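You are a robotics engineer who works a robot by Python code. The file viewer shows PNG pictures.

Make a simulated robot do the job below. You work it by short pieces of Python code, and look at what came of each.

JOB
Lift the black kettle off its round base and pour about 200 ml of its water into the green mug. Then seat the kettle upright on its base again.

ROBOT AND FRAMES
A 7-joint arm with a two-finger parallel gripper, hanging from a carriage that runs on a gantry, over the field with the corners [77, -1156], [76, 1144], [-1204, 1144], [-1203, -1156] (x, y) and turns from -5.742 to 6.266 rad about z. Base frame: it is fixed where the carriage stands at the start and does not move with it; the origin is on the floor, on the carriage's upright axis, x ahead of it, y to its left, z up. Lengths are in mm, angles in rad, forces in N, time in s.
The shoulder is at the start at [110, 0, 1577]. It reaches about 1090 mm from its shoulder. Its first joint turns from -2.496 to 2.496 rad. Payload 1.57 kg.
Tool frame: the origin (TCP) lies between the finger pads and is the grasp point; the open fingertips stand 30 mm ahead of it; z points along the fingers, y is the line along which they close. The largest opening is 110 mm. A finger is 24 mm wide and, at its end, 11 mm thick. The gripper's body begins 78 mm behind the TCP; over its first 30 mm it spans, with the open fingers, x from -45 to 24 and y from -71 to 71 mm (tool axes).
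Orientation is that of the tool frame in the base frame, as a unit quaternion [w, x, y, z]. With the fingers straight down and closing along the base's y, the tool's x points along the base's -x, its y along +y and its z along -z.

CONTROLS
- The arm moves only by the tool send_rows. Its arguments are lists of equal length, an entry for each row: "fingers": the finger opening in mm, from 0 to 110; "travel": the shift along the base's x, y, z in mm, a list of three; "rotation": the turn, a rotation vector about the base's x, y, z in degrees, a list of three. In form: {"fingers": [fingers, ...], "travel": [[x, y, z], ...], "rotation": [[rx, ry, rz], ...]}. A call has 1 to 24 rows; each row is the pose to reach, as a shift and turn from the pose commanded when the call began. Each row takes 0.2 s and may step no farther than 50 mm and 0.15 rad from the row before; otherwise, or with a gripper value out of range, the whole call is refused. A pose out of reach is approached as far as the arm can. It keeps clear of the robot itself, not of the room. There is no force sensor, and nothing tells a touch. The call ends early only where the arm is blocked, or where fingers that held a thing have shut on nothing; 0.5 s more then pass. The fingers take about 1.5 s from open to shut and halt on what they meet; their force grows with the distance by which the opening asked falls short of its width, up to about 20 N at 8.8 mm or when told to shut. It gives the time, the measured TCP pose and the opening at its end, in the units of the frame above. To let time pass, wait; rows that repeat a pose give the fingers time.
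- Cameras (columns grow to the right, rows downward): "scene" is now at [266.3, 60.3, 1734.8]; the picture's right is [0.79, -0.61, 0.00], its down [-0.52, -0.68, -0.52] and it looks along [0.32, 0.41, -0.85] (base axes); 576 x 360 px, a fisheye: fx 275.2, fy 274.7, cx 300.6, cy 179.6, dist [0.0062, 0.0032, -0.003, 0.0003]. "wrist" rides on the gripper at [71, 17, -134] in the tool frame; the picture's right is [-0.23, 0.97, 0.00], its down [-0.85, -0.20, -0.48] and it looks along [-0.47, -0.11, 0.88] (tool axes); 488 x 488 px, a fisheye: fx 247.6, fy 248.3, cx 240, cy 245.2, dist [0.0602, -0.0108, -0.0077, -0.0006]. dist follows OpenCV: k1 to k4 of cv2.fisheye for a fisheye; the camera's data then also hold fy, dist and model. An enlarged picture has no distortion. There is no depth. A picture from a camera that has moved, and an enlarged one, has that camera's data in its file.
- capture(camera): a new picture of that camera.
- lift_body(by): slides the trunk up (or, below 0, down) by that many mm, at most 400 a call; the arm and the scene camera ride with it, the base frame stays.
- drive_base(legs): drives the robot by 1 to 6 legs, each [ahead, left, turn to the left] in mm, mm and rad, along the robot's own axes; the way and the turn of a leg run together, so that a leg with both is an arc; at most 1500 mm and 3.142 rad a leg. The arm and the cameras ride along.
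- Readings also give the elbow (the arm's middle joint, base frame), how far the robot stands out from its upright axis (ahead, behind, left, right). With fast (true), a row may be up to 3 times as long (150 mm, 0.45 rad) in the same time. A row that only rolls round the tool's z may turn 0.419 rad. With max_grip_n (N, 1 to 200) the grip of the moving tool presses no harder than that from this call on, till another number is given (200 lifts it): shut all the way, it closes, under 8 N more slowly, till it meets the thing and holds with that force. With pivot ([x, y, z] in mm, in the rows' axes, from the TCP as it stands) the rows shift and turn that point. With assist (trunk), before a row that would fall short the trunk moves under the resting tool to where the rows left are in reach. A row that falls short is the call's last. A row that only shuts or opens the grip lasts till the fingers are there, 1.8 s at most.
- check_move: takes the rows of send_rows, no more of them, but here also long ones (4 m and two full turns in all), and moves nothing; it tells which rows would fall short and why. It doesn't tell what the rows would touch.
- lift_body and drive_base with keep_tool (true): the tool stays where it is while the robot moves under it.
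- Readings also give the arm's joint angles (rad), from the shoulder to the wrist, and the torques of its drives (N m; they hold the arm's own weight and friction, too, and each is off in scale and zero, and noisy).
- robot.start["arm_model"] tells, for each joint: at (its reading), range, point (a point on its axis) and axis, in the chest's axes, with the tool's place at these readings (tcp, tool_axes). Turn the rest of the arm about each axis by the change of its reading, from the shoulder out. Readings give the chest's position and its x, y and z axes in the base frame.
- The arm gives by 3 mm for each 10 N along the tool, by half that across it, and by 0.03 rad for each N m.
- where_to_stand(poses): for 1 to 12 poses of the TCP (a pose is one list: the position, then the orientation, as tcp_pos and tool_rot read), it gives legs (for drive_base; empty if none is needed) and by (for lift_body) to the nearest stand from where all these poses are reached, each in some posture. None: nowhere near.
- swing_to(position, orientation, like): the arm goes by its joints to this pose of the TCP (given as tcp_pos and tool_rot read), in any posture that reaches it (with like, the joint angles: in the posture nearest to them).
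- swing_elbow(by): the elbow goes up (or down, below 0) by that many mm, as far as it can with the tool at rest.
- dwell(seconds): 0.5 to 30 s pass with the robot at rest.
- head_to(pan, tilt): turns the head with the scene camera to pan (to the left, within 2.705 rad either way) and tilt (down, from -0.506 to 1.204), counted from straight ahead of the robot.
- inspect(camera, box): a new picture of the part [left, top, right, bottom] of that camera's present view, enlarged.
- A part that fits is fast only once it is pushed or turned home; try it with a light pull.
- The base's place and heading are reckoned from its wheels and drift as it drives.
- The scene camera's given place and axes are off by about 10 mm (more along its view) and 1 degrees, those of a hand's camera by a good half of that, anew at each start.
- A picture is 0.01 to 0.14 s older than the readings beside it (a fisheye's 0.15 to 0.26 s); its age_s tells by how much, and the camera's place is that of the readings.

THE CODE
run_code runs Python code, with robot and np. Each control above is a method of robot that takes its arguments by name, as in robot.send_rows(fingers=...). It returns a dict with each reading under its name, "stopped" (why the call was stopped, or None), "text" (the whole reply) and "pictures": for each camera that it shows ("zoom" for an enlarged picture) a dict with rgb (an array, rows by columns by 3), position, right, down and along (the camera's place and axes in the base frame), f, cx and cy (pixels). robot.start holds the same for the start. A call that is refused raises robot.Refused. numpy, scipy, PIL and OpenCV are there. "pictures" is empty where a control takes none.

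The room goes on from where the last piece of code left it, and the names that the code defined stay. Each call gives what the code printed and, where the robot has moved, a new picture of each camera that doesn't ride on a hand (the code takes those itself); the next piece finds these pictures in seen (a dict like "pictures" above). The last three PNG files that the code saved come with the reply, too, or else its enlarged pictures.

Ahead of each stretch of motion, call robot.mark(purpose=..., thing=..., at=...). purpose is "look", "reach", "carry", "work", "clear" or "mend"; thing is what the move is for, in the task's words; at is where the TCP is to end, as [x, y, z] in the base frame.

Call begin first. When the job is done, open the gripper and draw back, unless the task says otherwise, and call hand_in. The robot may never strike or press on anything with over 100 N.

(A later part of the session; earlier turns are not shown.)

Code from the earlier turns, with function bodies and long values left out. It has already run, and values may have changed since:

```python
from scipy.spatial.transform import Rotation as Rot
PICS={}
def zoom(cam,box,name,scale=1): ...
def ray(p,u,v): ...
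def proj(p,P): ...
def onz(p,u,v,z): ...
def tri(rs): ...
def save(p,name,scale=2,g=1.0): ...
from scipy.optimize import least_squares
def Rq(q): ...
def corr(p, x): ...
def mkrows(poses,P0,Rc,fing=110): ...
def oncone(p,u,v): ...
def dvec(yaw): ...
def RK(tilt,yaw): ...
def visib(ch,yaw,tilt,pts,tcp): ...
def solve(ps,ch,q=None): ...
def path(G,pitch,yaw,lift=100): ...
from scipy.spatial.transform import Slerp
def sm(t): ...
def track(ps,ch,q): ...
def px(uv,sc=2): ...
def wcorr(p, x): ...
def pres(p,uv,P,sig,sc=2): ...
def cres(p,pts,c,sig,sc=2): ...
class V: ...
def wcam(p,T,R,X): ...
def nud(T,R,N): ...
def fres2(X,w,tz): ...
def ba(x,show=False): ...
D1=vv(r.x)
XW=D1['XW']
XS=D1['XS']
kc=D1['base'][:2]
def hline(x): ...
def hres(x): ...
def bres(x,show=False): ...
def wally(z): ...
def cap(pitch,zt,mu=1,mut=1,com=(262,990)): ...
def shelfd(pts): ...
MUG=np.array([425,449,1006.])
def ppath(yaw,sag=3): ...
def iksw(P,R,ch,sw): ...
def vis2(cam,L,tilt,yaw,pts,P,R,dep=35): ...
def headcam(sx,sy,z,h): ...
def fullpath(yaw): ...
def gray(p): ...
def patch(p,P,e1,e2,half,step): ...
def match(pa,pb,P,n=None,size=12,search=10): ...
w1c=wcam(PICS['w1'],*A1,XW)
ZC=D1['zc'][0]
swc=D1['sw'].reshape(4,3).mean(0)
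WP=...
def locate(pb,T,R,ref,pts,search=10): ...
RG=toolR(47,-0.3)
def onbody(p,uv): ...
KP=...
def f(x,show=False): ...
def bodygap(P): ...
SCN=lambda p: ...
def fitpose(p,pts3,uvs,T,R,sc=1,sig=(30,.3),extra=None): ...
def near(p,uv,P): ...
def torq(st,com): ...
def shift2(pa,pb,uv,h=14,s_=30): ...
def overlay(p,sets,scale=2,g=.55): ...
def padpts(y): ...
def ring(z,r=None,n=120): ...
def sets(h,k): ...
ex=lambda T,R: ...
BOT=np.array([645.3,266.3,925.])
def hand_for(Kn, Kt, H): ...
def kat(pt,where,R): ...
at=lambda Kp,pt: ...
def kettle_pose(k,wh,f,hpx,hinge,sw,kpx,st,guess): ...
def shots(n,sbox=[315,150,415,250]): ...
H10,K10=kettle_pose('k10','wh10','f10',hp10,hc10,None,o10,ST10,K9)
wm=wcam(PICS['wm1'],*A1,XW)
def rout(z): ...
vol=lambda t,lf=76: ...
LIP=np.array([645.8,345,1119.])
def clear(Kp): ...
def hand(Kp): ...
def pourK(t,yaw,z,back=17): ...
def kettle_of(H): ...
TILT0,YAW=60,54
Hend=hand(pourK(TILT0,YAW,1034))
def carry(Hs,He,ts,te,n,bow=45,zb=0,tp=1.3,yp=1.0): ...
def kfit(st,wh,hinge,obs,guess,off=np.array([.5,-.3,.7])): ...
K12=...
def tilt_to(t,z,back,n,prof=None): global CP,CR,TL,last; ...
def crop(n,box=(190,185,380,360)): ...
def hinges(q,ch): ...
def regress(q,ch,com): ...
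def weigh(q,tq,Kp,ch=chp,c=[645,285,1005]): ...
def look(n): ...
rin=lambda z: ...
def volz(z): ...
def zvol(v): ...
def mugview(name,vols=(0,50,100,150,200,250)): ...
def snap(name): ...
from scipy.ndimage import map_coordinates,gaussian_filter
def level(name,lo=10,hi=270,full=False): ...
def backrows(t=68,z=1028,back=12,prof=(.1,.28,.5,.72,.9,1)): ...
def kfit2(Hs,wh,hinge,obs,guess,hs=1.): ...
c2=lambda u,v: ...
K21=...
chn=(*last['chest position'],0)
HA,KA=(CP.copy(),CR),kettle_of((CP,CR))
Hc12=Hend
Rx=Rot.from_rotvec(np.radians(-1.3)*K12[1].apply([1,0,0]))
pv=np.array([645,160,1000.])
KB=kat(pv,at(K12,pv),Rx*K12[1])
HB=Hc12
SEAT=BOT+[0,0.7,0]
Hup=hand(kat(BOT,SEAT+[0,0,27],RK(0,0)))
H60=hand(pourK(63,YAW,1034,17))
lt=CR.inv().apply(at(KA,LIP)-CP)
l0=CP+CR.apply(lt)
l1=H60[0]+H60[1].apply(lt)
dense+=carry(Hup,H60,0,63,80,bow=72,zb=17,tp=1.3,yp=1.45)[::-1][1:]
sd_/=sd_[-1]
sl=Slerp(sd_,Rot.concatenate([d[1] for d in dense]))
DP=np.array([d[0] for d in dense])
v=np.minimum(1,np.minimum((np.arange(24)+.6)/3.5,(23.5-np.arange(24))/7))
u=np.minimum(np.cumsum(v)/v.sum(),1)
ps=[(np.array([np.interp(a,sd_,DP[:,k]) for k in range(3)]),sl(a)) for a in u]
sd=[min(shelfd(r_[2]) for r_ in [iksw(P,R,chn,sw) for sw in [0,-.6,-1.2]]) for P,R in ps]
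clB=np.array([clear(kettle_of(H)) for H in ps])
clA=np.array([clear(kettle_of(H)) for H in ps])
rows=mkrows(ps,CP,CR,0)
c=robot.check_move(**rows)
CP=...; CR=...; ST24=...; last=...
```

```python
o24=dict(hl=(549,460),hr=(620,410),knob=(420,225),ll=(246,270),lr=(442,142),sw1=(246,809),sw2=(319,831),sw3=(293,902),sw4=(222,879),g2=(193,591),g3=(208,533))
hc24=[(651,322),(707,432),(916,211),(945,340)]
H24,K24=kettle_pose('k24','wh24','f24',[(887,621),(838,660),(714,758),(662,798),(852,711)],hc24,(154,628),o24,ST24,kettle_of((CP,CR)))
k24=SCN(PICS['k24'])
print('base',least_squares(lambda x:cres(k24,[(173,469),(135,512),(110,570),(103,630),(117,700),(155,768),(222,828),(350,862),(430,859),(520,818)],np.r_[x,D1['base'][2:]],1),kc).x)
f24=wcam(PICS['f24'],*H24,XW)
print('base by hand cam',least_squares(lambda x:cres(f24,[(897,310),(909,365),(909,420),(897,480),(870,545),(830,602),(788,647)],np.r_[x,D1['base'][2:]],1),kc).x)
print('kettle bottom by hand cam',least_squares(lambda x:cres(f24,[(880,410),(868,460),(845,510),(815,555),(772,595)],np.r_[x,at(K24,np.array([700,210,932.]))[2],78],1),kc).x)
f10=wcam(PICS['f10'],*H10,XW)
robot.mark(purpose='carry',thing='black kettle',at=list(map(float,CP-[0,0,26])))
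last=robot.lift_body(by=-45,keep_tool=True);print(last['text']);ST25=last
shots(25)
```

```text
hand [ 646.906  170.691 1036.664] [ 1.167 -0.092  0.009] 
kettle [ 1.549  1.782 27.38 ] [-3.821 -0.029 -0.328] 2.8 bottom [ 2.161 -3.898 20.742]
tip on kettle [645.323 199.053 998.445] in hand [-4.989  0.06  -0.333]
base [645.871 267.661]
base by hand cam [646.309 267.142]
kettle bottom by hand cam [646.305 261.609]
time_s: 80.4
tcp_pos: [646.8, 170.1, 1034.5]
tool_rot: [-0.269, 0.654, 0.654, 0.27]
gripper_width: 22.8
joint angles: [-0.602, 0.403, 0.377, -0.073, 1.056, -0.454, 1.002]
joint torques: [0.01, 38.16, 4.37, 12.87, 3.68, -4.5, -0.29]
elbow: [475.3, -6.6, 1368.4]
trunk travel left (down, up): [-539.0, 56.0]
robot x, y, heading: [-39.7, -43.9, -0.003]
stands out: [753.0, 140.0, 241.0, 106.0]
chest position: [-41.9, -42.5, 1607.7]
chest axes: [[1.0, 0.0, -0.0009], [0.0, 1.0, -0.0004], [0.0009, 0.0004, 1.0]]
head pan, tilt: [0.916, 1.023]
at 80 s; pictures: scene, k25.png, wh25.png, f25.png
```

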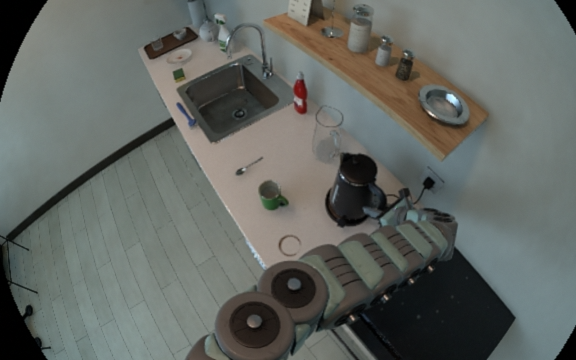

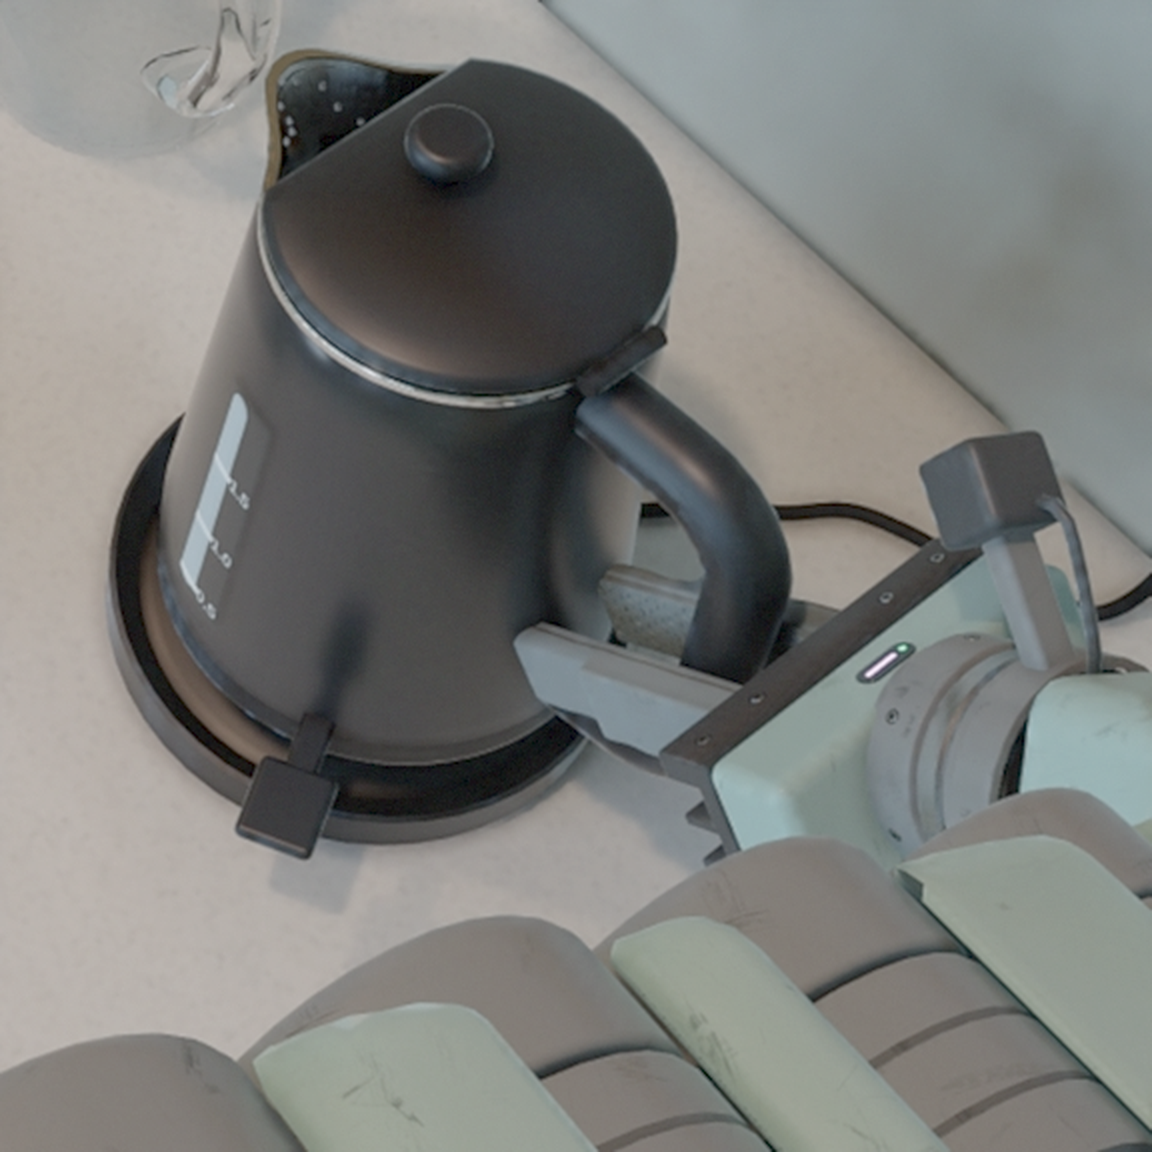

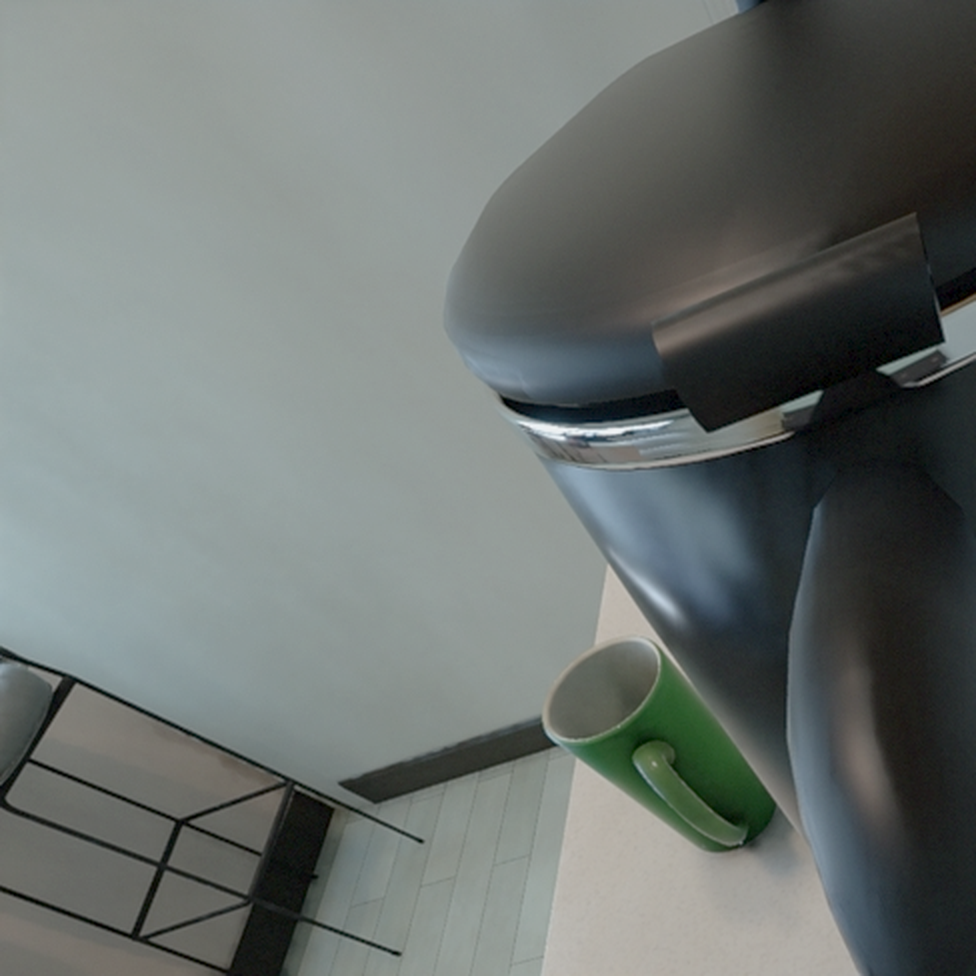

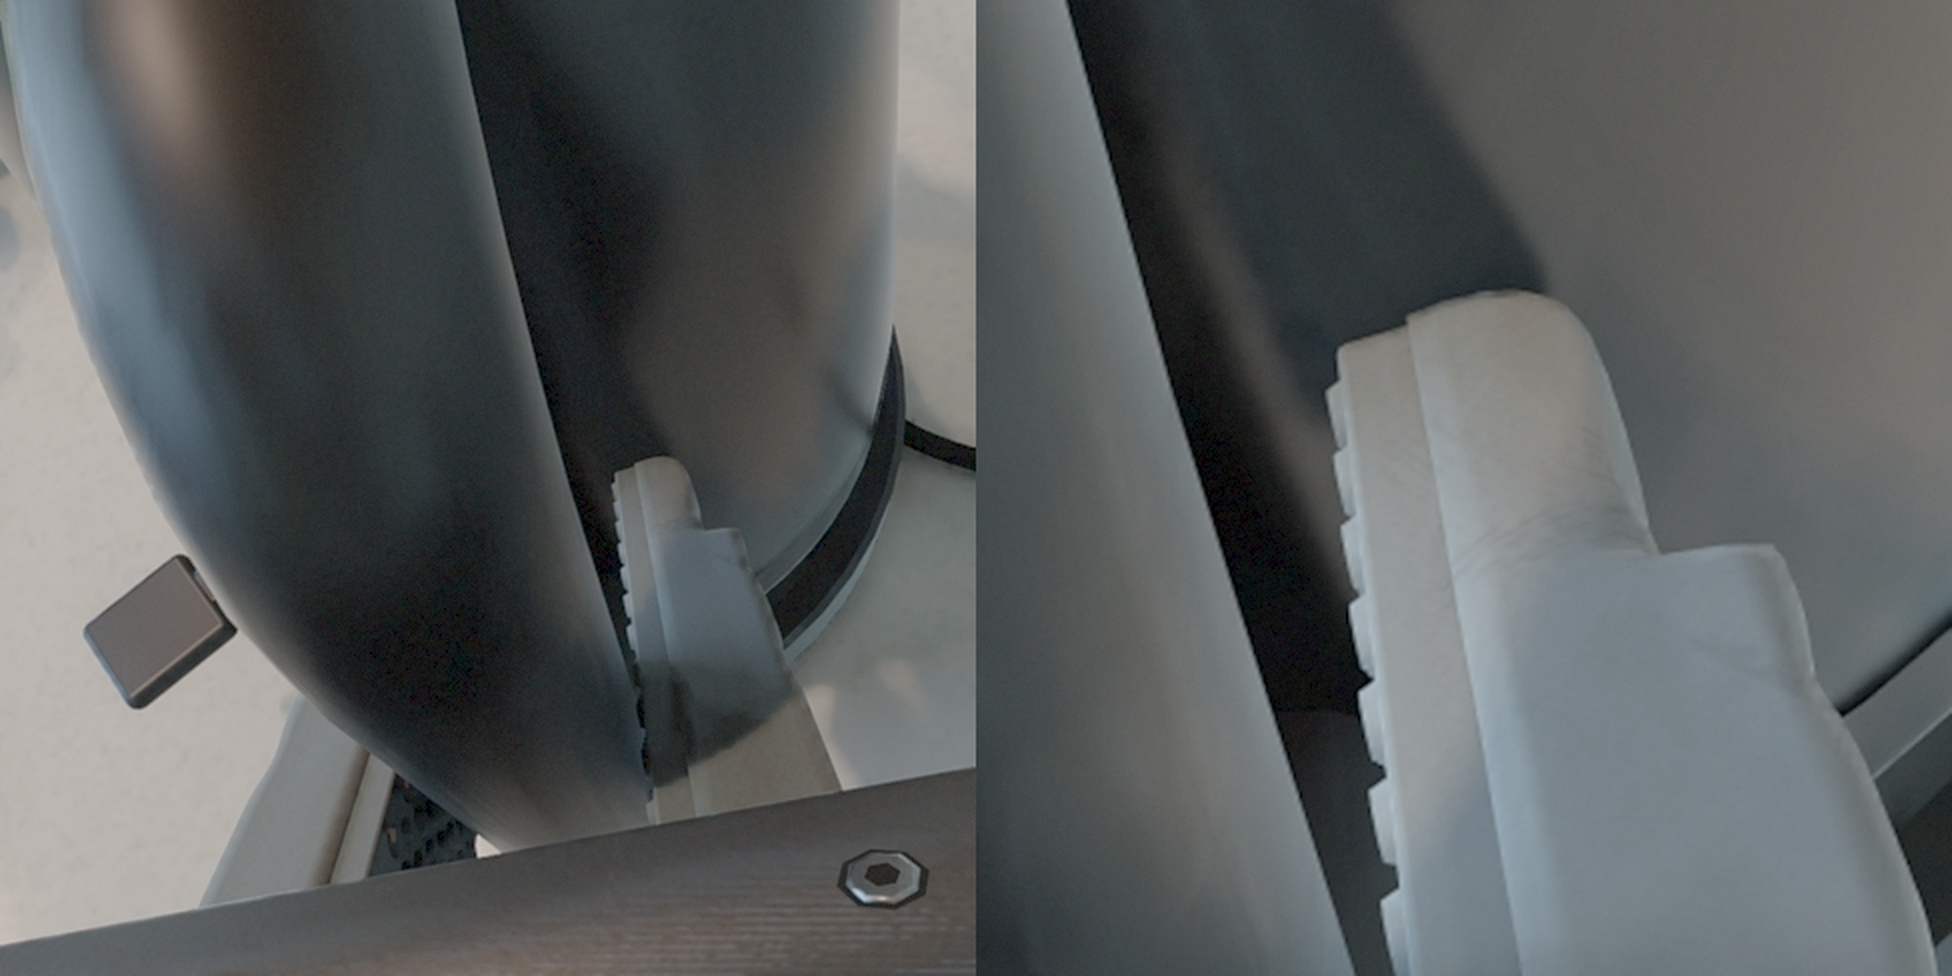

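```python
o25=dict(hl=(586,387),hr=(659,336),knob=(449,142),ll=(266,191),lr=(471,59),sw1=(262,758),sw2=(337,781),sw3=(311,853),sw4=(237,828),g2=(206,529),g3=(223,468))
hc25=[np.array(uv)+shift2(PICS['wh24'],PICS['wh25'],uv,8,5)[0] for uv in hc24]
H25,K25=kettle_pose('k25','wh25','f25',[(937,557),(886,597),(757,698),(702,740),(902,649)],hc25,(154.5,628.5),o25,ST25,K24)
CP,CR=H25
b0=at(K25,BOT);b1=BOT+[0.2,0.4,-0.8];sl=Slerp([0,1],Rot.concatenate([K25[1],RK(0.2,0)]));n=9;ps=[]
for i in range(1,n+1):
    t=i/n;a=sm(t/.5);ps.append(hand_for(K25,kat(BOT,b0+(b1-b0)*[a,a,sm(t)],sl(a)),H25))
print(np.round([p[0] for p in ps],1))
rows=mkrows(ps,CP,CR,0);c=robot.check_move(**rows);print(c['text'])
if 'every row' in c['text']:
    robot.mark(purpose='carry',thing='black kettle',at=list(map(float,ps[-1][0])))
    last=robot.send_rows(**rows);CP,CR=ps[-1];print(last['text']);ST26=last
    shots(26)
```

```text
hand [ 647.851  170.297 1036.242] [ 1.784 -0.13   0.12 ] 
kettle [ 2.433  1.368 26.899] [-3.292 -0.05  -0.235] 2.8 bottom [ 2.916 -3.497 21.159]
tip on kettle [645.389 199.113 998.507] in hand [-5.076  0.08  -0.351]
[[ 647.6  170.2 1034.9]
 [ 646.9  169.9 1031.4]
 [ 646.2  169.7 1026.8]
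 [ 645.7  169.5 1022.1]
 [ 645.6  169.5 1018.3]
 [ 645.6  169.5 1014.9]
 [ 645.6  169.5 1011.9]
 [ 645.6  169.5 1009.9]
 [ 645.6  169.5 1009.2]]
every row is in reach
time_s: 82.3
tcp_pos: [643.8, 169.8, 1010.0]
tool_rot: [-0.289, 0.645, 0.646, 0.288]
gripper_width: 22.8
joint angles: [-0.393, 0.361, 0.253, -0.024, 1.108, -0.456, 1.052]
joint torques: [-0.12, 33.41, 3.57, 9.62, 3.31, -2.53, -0.17]
elbow: [470.8, -29.8, 1321.7]
joints allow a turn about the tool's z of: [2.094, -4.363]
trunk travel left (down, up): [-546.0, 49.0]
robot x, y, heading: [-39.7, -43.9, -0.003]
stands out: [752.0, 140.0, 242.0, 100.0]
chest position: [-41.8, -42.4, 1607.8]
chest axes: [[1.0, 0.0, -0.0006], [0.0, 1.0, -0.0003], [0.0006, 0.0003, 1.0]]
head pan, tilt: [0.916, 1.023]
at 82 s; pictures: scene, k26.png, wh26.png, f26.png
```

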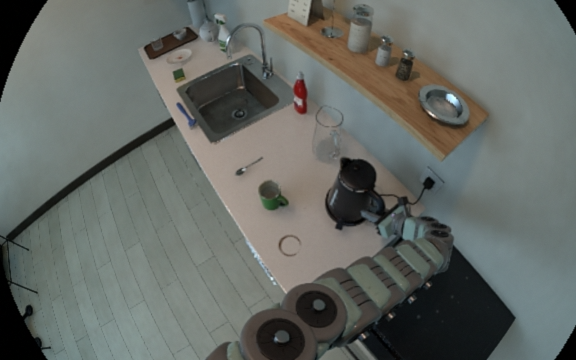

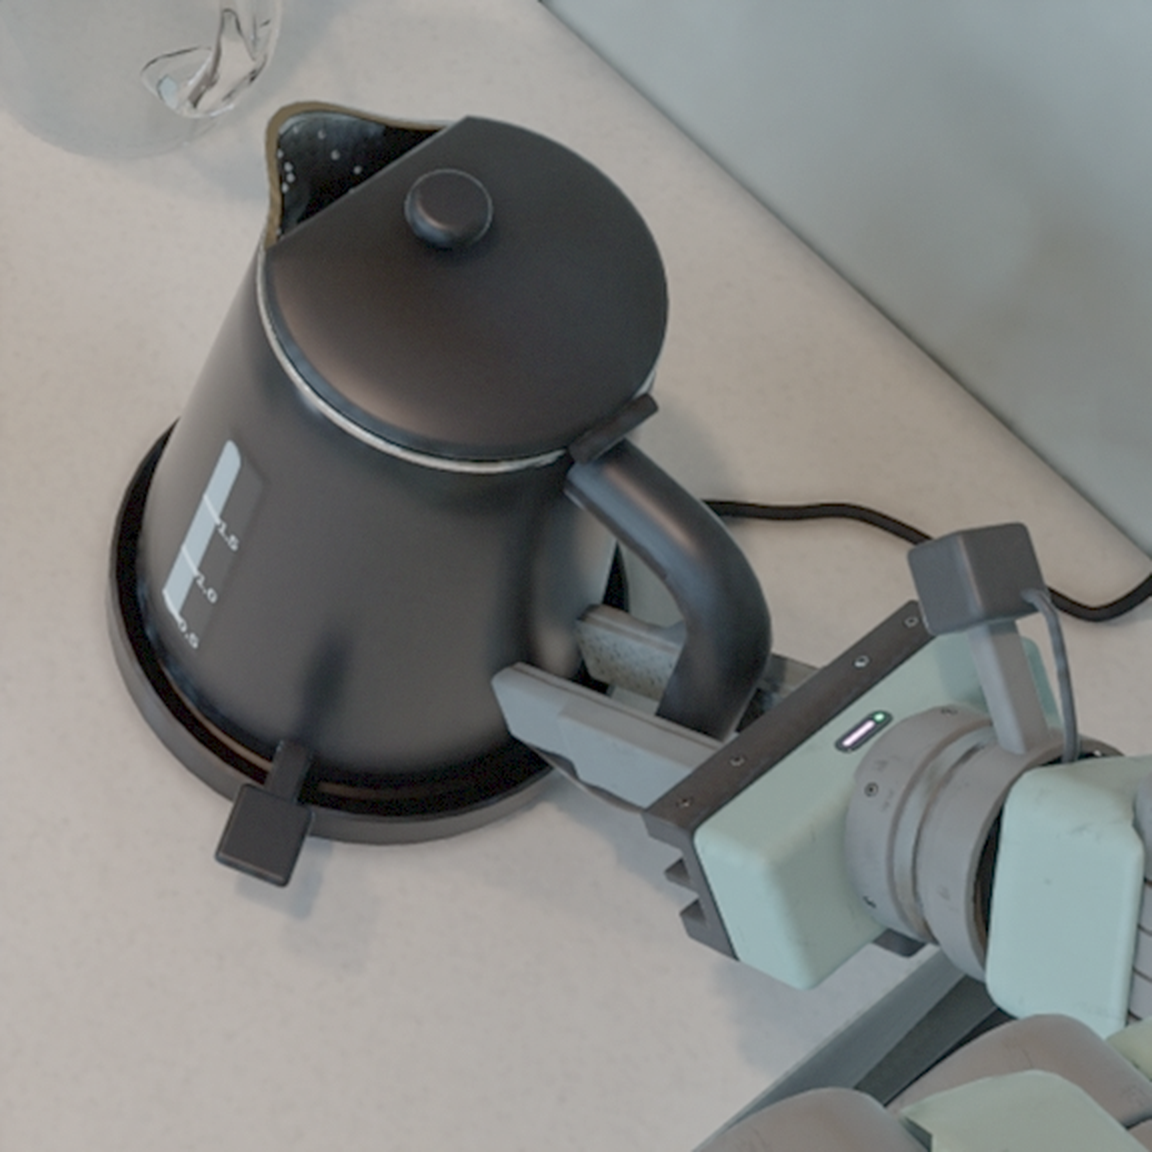

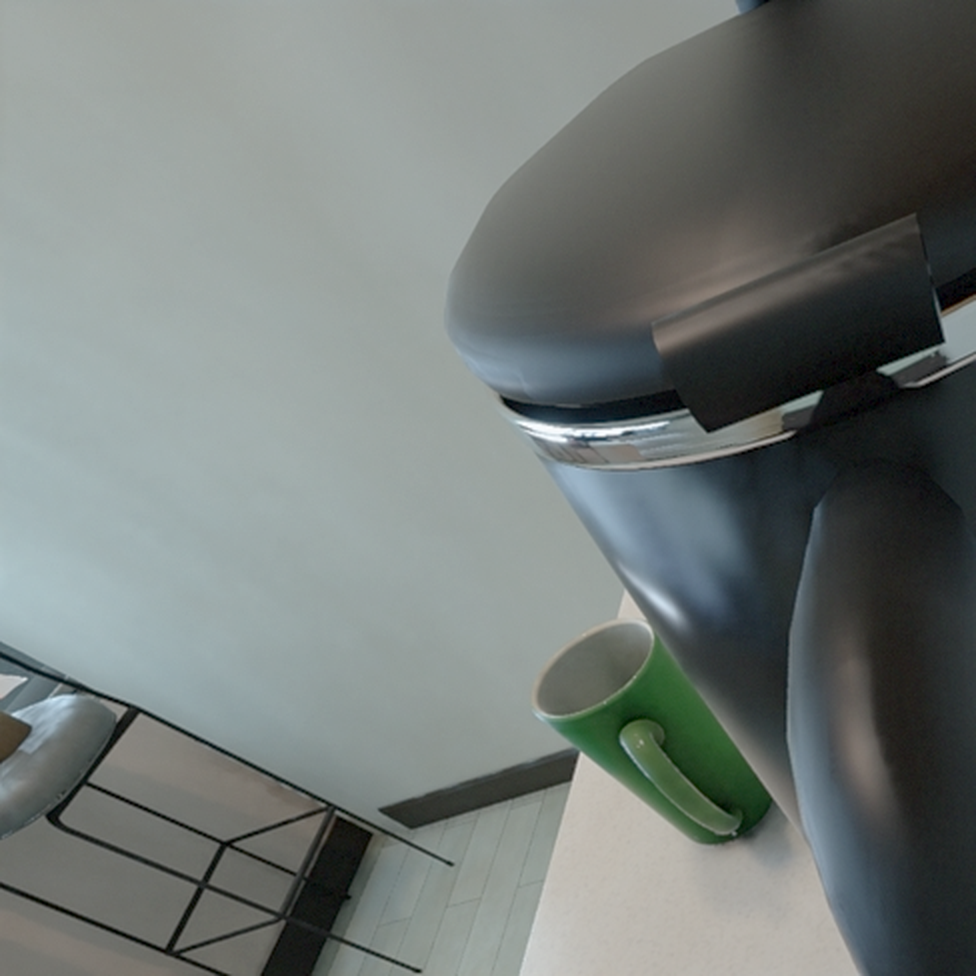

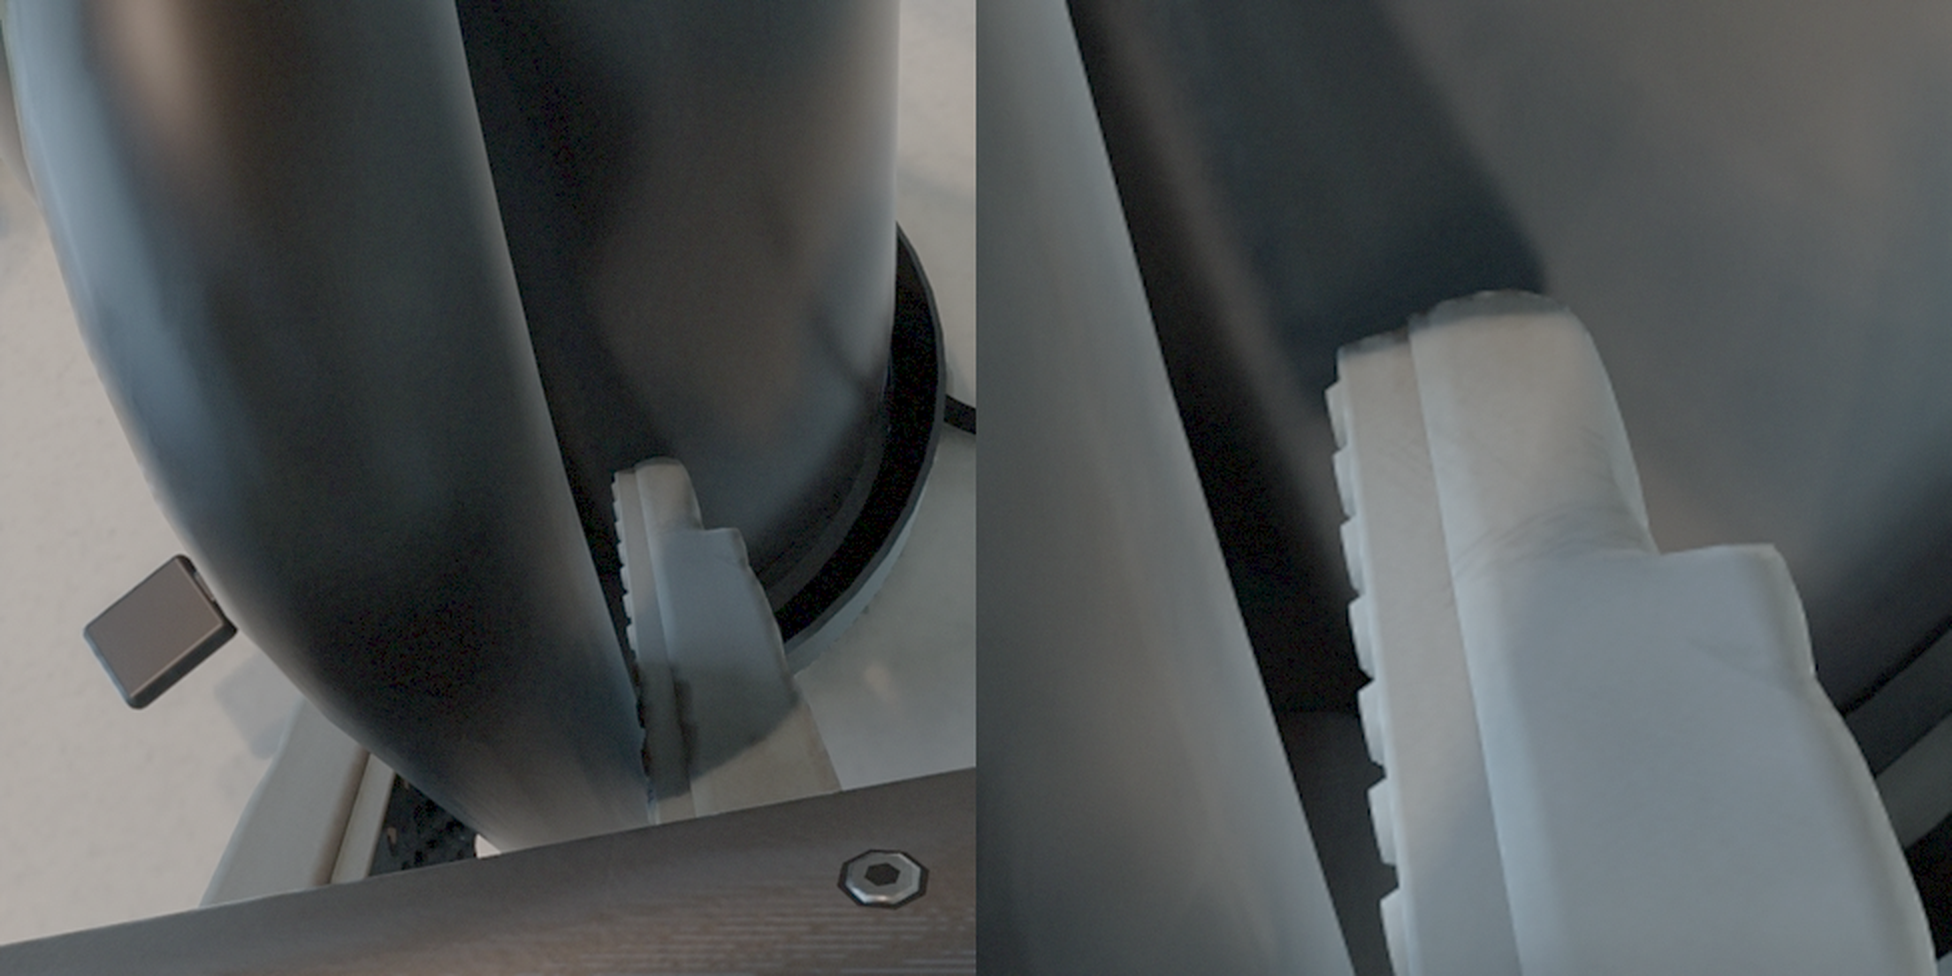

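```python
P_=CP+[0,0,-2.5]
robot.mark(purpose='carry',thing='black kettle',at=list(map(float,P_)))
last=robot.send_rows(**mkrows([(CP+[0,0,-1.5],CR),(P_,CR)],CP,CR,0));CP=P_;print(last['tcp_pos'],last['joint torques'])
PE=CP+[0,-105,65]
ps=[(CP,CR)]+[(CP+(PE-CP)*sm(t),CR) for t in np.linspace(0,1,9)[1:]]
rows=mkrows(ps,CP,CR,[48,60,72,84,96,110,110,110,110]);c=robot.check_move(**rows);print(c['text'])
if 'every row' in c['text']:
    robot.mark(purpose='clear',thing='black kettle',at=list(map(float,PE)))
    last=robot.send_rows(**rows);CP,CR=ps[-1];print(last['text']);ST27=last
    p=zoom('scene',[315,150,415,250],'k27',2);save(p,'k27',2,.55)
    p=zoom('scene',[235,165,325,255],'a27',2);save(p,'a27',2,.8)
    PICS['m27']=robot.inspect(camera='scene',box=[245,167,295,217])['pictures']['zoom'];mugview('m27')
```

```text
[645.3, 170.1, 1009.3] [-0.15, 25.27, 3.05, 7.37, 2.35, -0.93, -0.34]
every row is in reach
time_s: 86.3
tcp_pos: [643.9, 63.4, 1070.7]
tool_rot: [-0.287, 0.647, 0.645, 0.288]
gripper_width: 110.0
joint angles: [-0.52, 0.368, 0.452, -0.019, 1.114, -0.55, 0.998]
joint torques: [0.88, 16.18, 5.24, 2.55, 1.17, -0.6, -0.18]
elbow: [459.5, -86.4, 1365.9]
joints allow a turn about the tool's z of: [2.269, -4.363]
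trunk travel left (down, up): [-546.0, 49.0]
robot x, y, heading: [-39.7, -43.9, -0.003]
stands out: [755.0, 140.0, 144.0, 168.0]
chest position: [-41.4, -42.2, 1608.1]
chest axes: [[1.0, 0.0, 0.0], [0.0, 1.0, 0.0], [0.0, 0.0, 1.0]]
head pan, tilt: [0.916, 1.023]
k27 {'position': array([ 225.6,   18.3, 1851.6]), 'right': array([ 0.793, -0.609,  0.   ]), 'down': array([-0.52 , -0.677, -0.52 ]), 'along': array([ 0.317,  0.413, -0.854]), 'f': 1444.3, 'cx': -76.3, 'cy': 169.6, 'age_s': 0.198} (576, 576, 3)
a27 {'position': array([ 225.6,   18.3, 1851.6]), 'right': array([ 0.793, -0.609,  0.   ]), 'down': array([-0.52 , -0.677, -0.52 ]), 'along': array([ 0.317,  0.413, -0.854]), 'f': 1689.3, 'cx': 421.3, 'cy': 91.2, 'age_s': 0.198} (576, 576, 3)
at 86 s; pictures: scene, k27.png, a27.png, m27v.png
```

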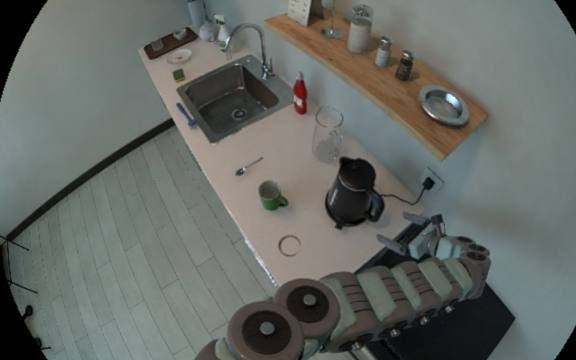

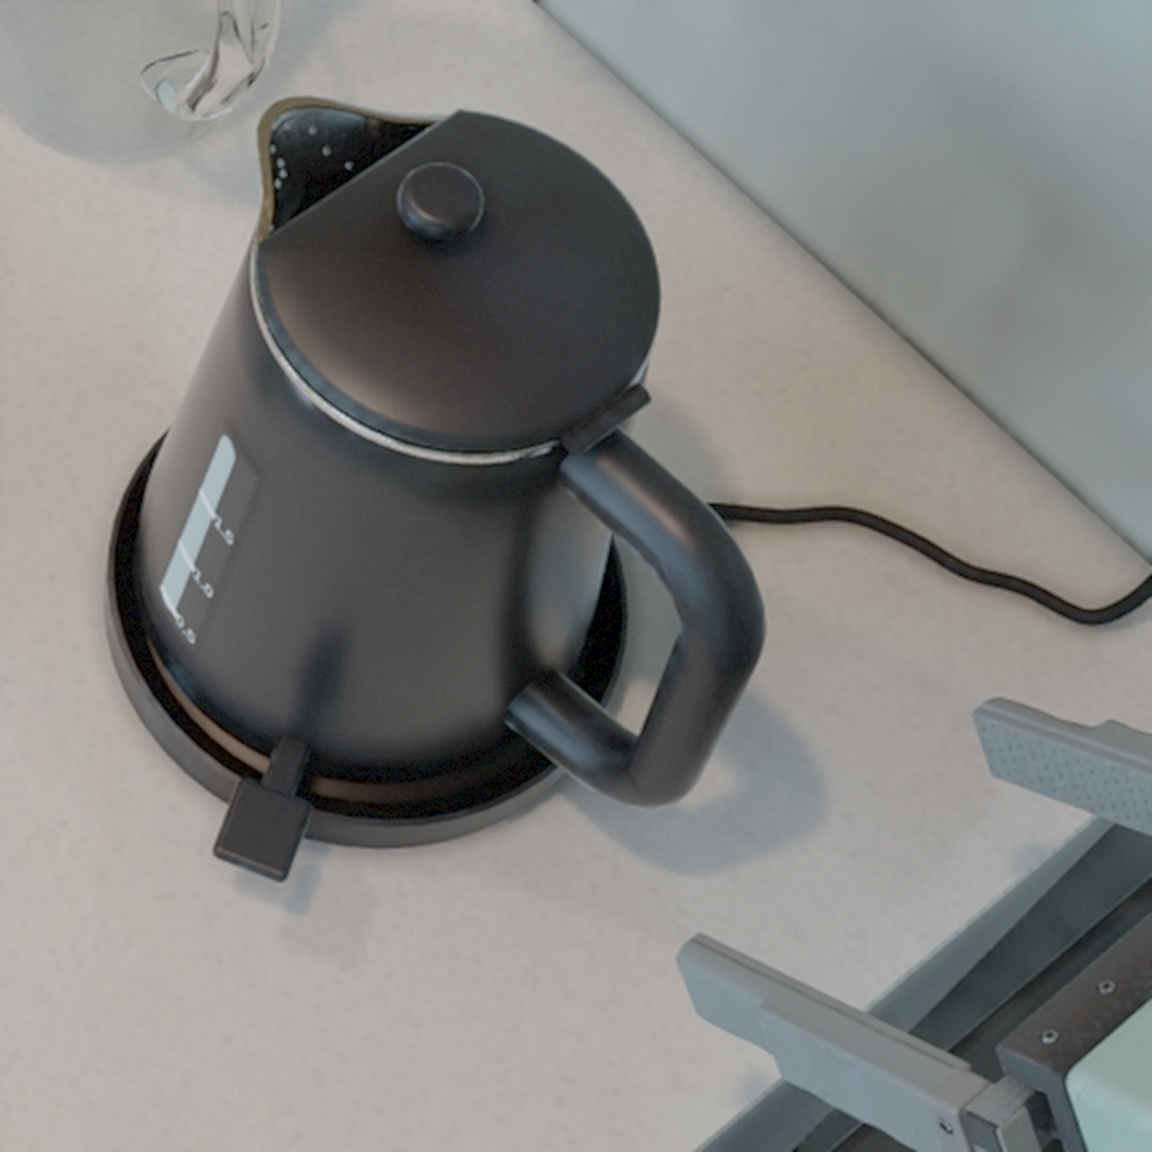

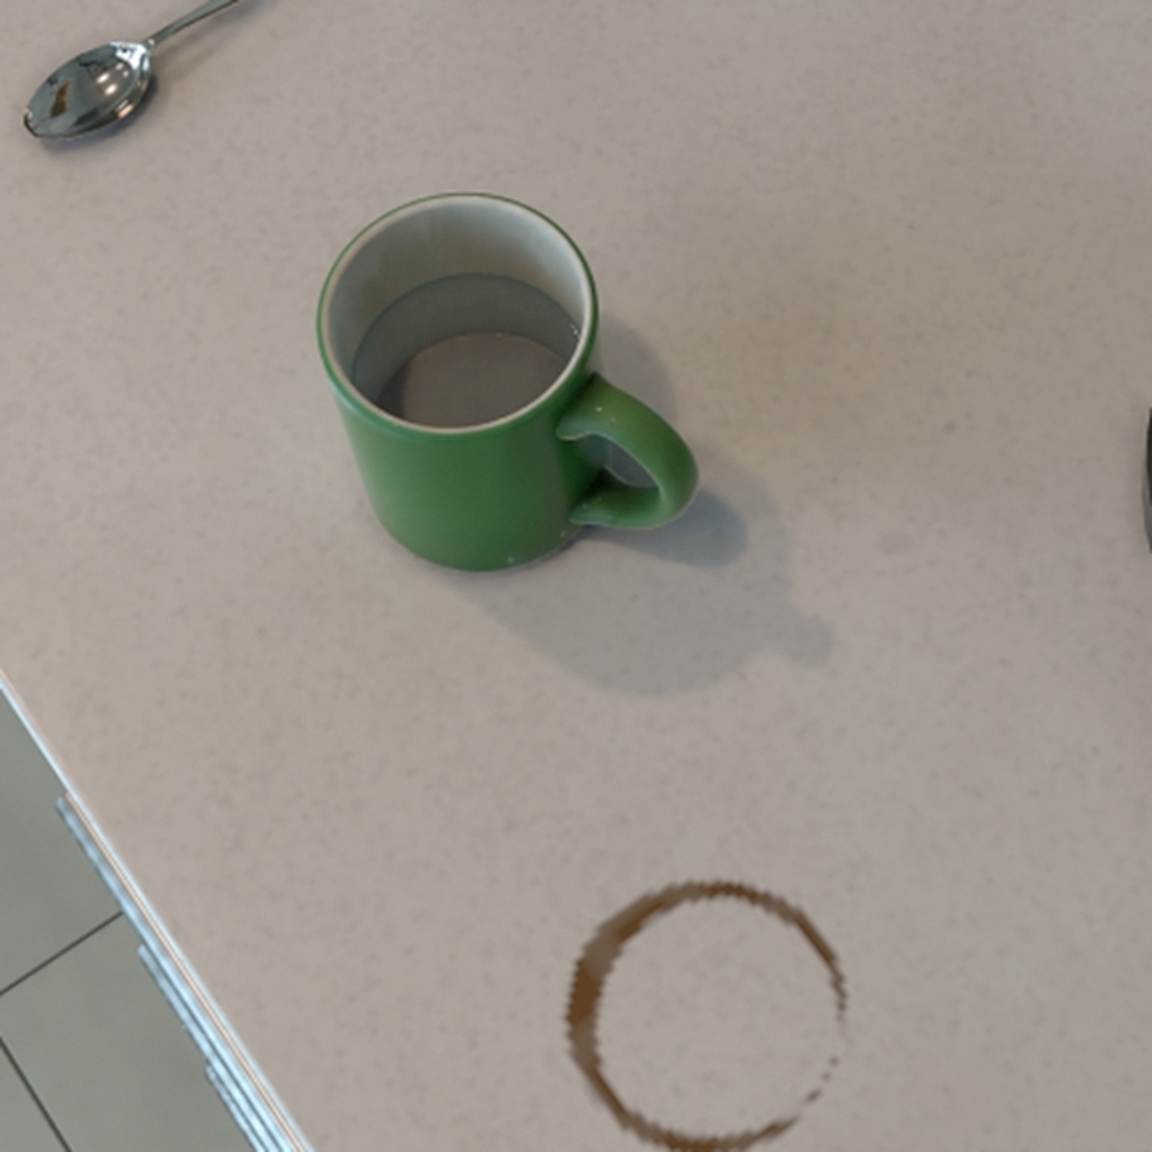

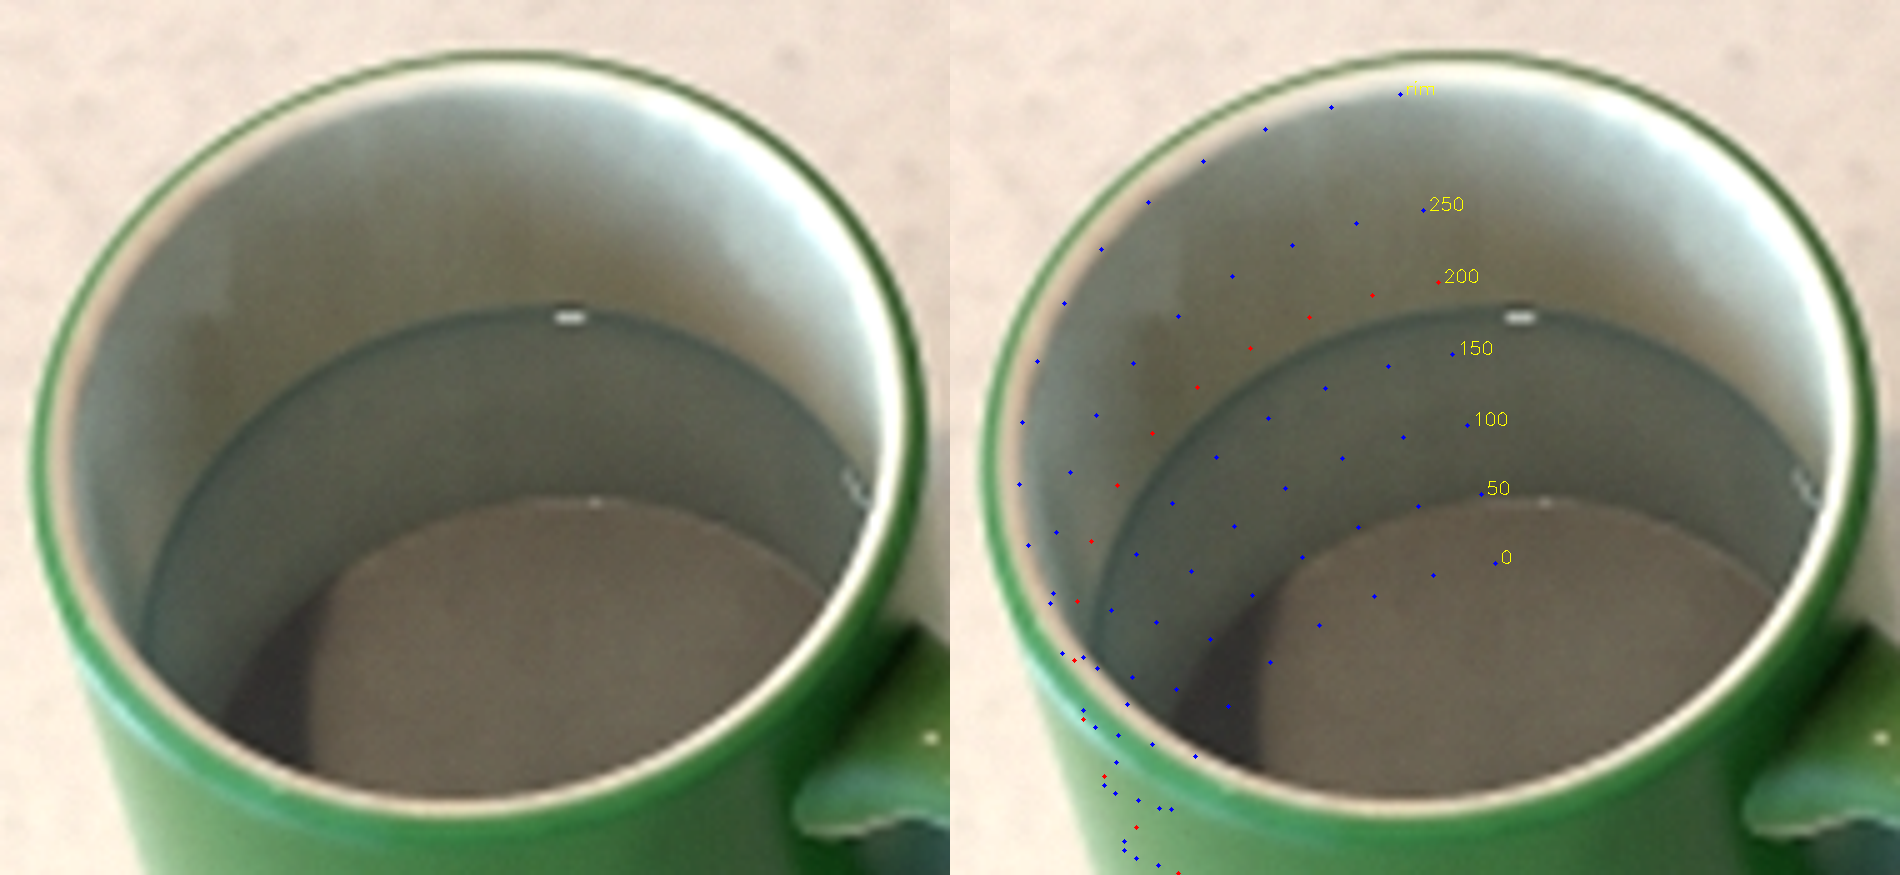

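```python
k27=SCN(PICS['k27']);k8=SCN(PICS['k8']);k3=SCN(PICS['k3'])
for nm,p in [('first',k3),('after regrip',SCN(PICS['k9'])),('before release',SCN(PICS['k26'])),('now',k27)]:
    o=[]
    for P,n_,sz in KP[:5]+[(onz(k3,*px((205,100)),ZC+40),None,18),(onz(k3,*px((1080,625)),ZC+3),None,12)]:
        uv,sc=match(k3,p,P,n_,sz,8);o.append(np.round((onz(p,*uv,P[2])-P)[:2],1).tolist())
    print(nm,o)
m27=SCN(PICS['m27']);f5_=lambda L:[(190+u/5-.5,185+v/5-.5) for u,v in L]
rimb=f5_([(500,60),(350,80),(200,165),(90,305),(50,465),(85,620),(200,755),(430,815),(640,775),(800,660),(895,500),(895,330),(800,165),(660,82)])
rimi=f5_([(500,88),(360,104),(215,185),(110,315),(70,465),(102,610),(210,740),(430,800),(635,760),(785,648),(872,500),(872,340),(785,188),(650,108)])
r=least_squares(lambda x:cres(m27,rimb,np.r_[x[:2],1006,x[2]],.5,1),[425,449,37]);mc=r.x;print('mug',mc,'inner',least_squares(lambda x:cres(m27,rimi,np.r_[mc[:2],x],.5,1),[1005,35]).x)
wl=f5_([(145,620),(160,555),(205,475),(280,400),(370,345),(470,316),(540,311),(640,320),(730,355),(800,410),(845,460)])
r=least_squares(lambda x:cres(m27,wl,np.r_[mc[:2],x],.3,1),[968,35]);print('water z,r',r.x,np.round(r.fun,1));zw,rw=r.x
m0c=corr(PICS['m0'],XS);flo0=[(425,595),(450,566),(490,542),(530,531),(575,528),(620,535),(652,549)]
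for r_ in [33.3,34,34.7,35.4]:
    zf=least_squares(lambda x:cres(m0c,flo0,np.r_[D1['mr'][:2],x,r_],.5),[915]).x[0];z_=least_squares(lambda x:cres(m27,wl,np.r_[mc[:2],x,r_],.3,1),[968]).x[0]
    print(r_,round(zf,1),round(z_,1),'ml',round(np.pi*r_**2*(z_-zf)/1e3))
p=zoom('wrist',[100,60,330,230],'wk27',2);save(p,'wk27',2,.5)
```

```text
first [[-0.0, -0.0], [-0.0, -0.0], [-0.0, -0.0], [-0.0, -0.0], [-0.0, -0.0], [-0.0, -0.0], [-0.1, -0.0]]
after regrip [[-0.1, 1.9], [0.1, 2.2], [0.1, 2.0], [0.5, 1.9], [0.3, 2.0], [-0.0, -0.0], [-0.1, -0.0]]
before release [[-0.3, 1.3], [-0.6, 1.8], [-0.2, 1.0], [0.1, 1.6], [-0.4, 1.7], [-0.0, -0.0], [0.4, -0.1]]
now [[1.3, 4.6], [1.2, 4.1], [1.2, 5.1], [0.6, 4.9], [1.0, 4.2], [-0.1, 0.0], [-0.1, 0.0]]
mug [425.433 449.341  37.698] inner [1004.927   35.685]
water z,r [967.297  34.095] [ 0.5  1.   0.5 -0.1  0.2 -0.1 -0.5  0.3 -0.  -1.2 -0.7]
33.3 918.2 969.0 ml 177
34 916.8 967.5 ml 184
34.7 915.4 966.0 ml 191
35.4 914.0 964.4 ml 199
wk27 {'position': array([ 658.4,   12. , 1212.8]), 'right': array([ 0.974, -0.154, -0.168]), 'down': array([-0.201, -0.929, -0.312]), 'along': array([-0.108,  0.338, -0.935]), 'f': 400.2, 'cx': 305.8, 'cy': 457.8, 'age_s': 0.251} (488, 488, 3)
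at 86 s; pictures: wk27.png
```

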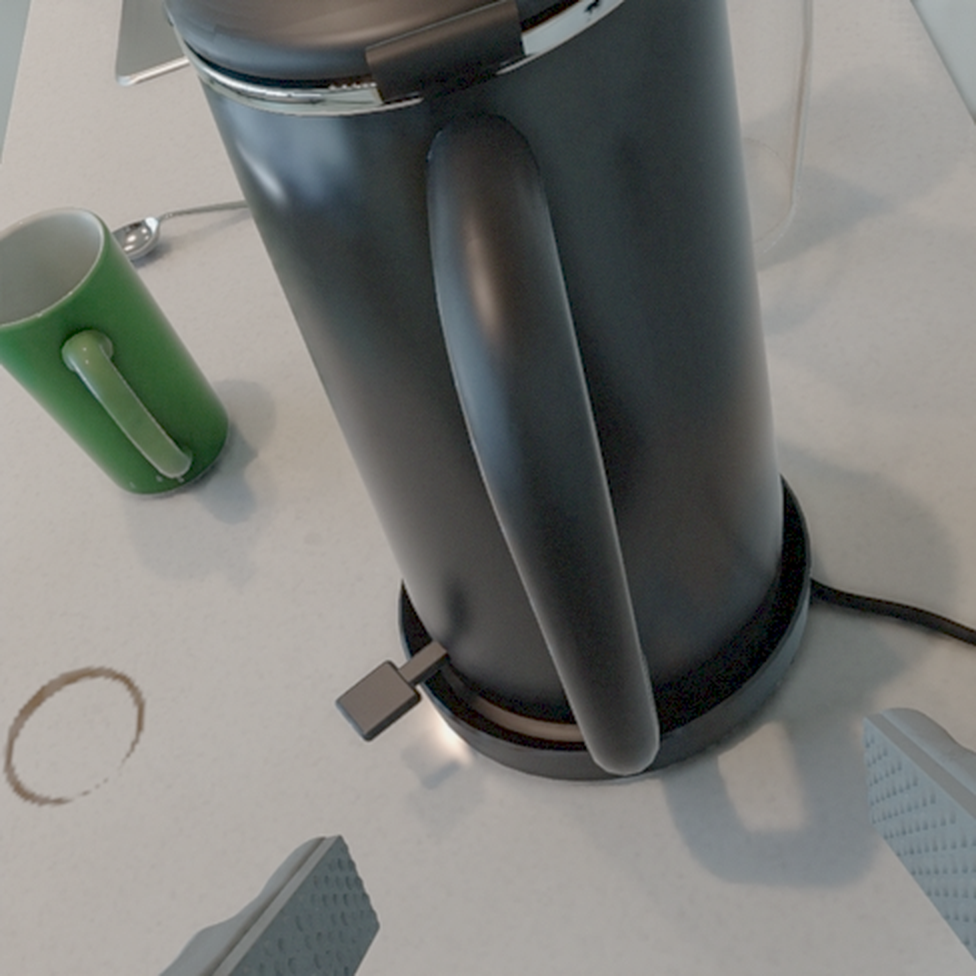

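```python
def edgepts(p,c,z,r_,angs,sign,w=2.0,ch=None):
    im=p['rgb'].astype(np.float32);im=gaussian_filter(im.mean(2) if ch is None else ch(im),.6);out=[]
    for a in np.radians(angs):
        rr=r_+np.arange(-w,w,.05);uv=proj(p,np.c_[c[0]+rr*np.cos(a),c[1]+rr*np.sin(a),z+0*rr])
        I=map_coordinates(im,[uv[:,1],uv[:,0]],order=3);g=sign*np.gradient(gaussian_filter(I,2));out.append(uv[g.argmax()])
    return out
def fitc(p,pts,c):
    r=least_squares(lambda x:cres(p,pts,np.r_[c[:2],x],.1,1),[950,34],loss='soft_l1');return np.round(r.x,2),round(float(np.median(np.abs(r.fun))*.1),2)
grn=lambda im:im[...,1]-(im[...,0]+im[...,2])/2
for nm,p,an in [('m0',m0c,np.arange(18,128,2)),('m11',SCN(PICS['m11']),np.arange(12,125,2)),('m27',m27,np.arange(0,132,2))]:
    pts=edgepts(p,MUG,1006,37.7,np.arange(0,360,4),-1,1.3,lambda im:im[...,0])
    c=least_squares(lambda x:cres(p,pts,np.r_[x[:2],1006,x[2]],.1,1),[425,449,37.7],loss='soft_l1').x
    if nm=='m27':print(nm,c,'water',fitc(p,edgepts(p,c,967.5,34.4,an,+1,1.5),c))
    else:print(nm,c,'floor',fitc(p,edgepts(p,c,917,34,an,-1,2),c))
    o=[]
    d=(np.r_[c[:2],0]-p['position'])*[1,1,0];az=np.degrees(np.arctan2(d[1],d[0]));ang=np.degrees(np.arccos(39/np.linalg.norm(d)))
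    for z in [922,935,950,965,980,995]:
        uv=edgepts(p,c,z,39,[az+180-ang],+1,3,lambda im:im[...,0])[0];o.append(round(float(np.hypot(*(onz(p,*uv,z)[:2]-c[:2]))),1))
    print('   outer radius',o)
o=[]
d=(MUG-wm['position'])*[1,1,0];az=np.degrees(np.arctan2(d[1],d[0]));ang=np.degrees(np.arccos(39/np.linalg.norm(d)))
for z in [922,935,950,965,980,995]:
    o.append(np.round(np.mean([np.hypot(*(onz(wm,*edgepts(wm,MUG,z,39,[az+180+s_*ang],+1,3,lambda im:im[...,0])[0],z)[:2]-MUG[:2])) for s_ in [-1,1]]),2))
print('outer radius by hand camera',o)
H27=nud(np.array(ST27['tcp_pos']),Rq(ST27['tool_rot']),locate(robot.capture(camera='wrist')['pictures']['wrist'],np.array(ST27['tcp_pos']),Rq(ST27['tool_rot']),w1c,WP[3:]))
wk27=wcam(PICS['wk27'],*H27,XW)
print('hinge',tri([ray(k27,*px((606,419))),ray(wk27,*px((445,51)))])[0]-[645.7,206.0,1122.5],'switch',tri([ray(k27,*px((263,825))),ray(wk27,*px((376,697)))])[0]-swc)
```

```text
m0 [424.99  448.883  37.609] floor (array([920.17,  32.29]), 0.25)
   outer radius [37.7, 37.9, 38.3, 38.4, 36.6, 38.9]
m11 [425.537 449.083  37.578] floor (array([918.87,  33.17]), 0.12)
   outer radius [37.6, 37.9, 38.2, 38.5, 36.7, 38.9]
m27 [425.278 449.116  37.57 ] water (array([967.73,  34.46]), 0.07)
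   outer radius [37.6, 37.9, 38.1, 38.4, 36.8, 38.9]
outer radius by hand camera [np.float64(37.2), np.float64(37.63), np.float64(37.97), np.float64(38.3), np.float64(38.72), np.float64(38.93)]
scores [0.99 0.76 0.42 0.95 0.99] res px [-0.  -0.  -0.7  0.4 -0.   0.1  0.7 -0.6]
hinge [0.84  4.964 0.678] switch [1.141 3.898 0.937]
at 86 s; pictures: none, as the robot has not moved
```

Request:
hand_in()

```text
Handed in.
```

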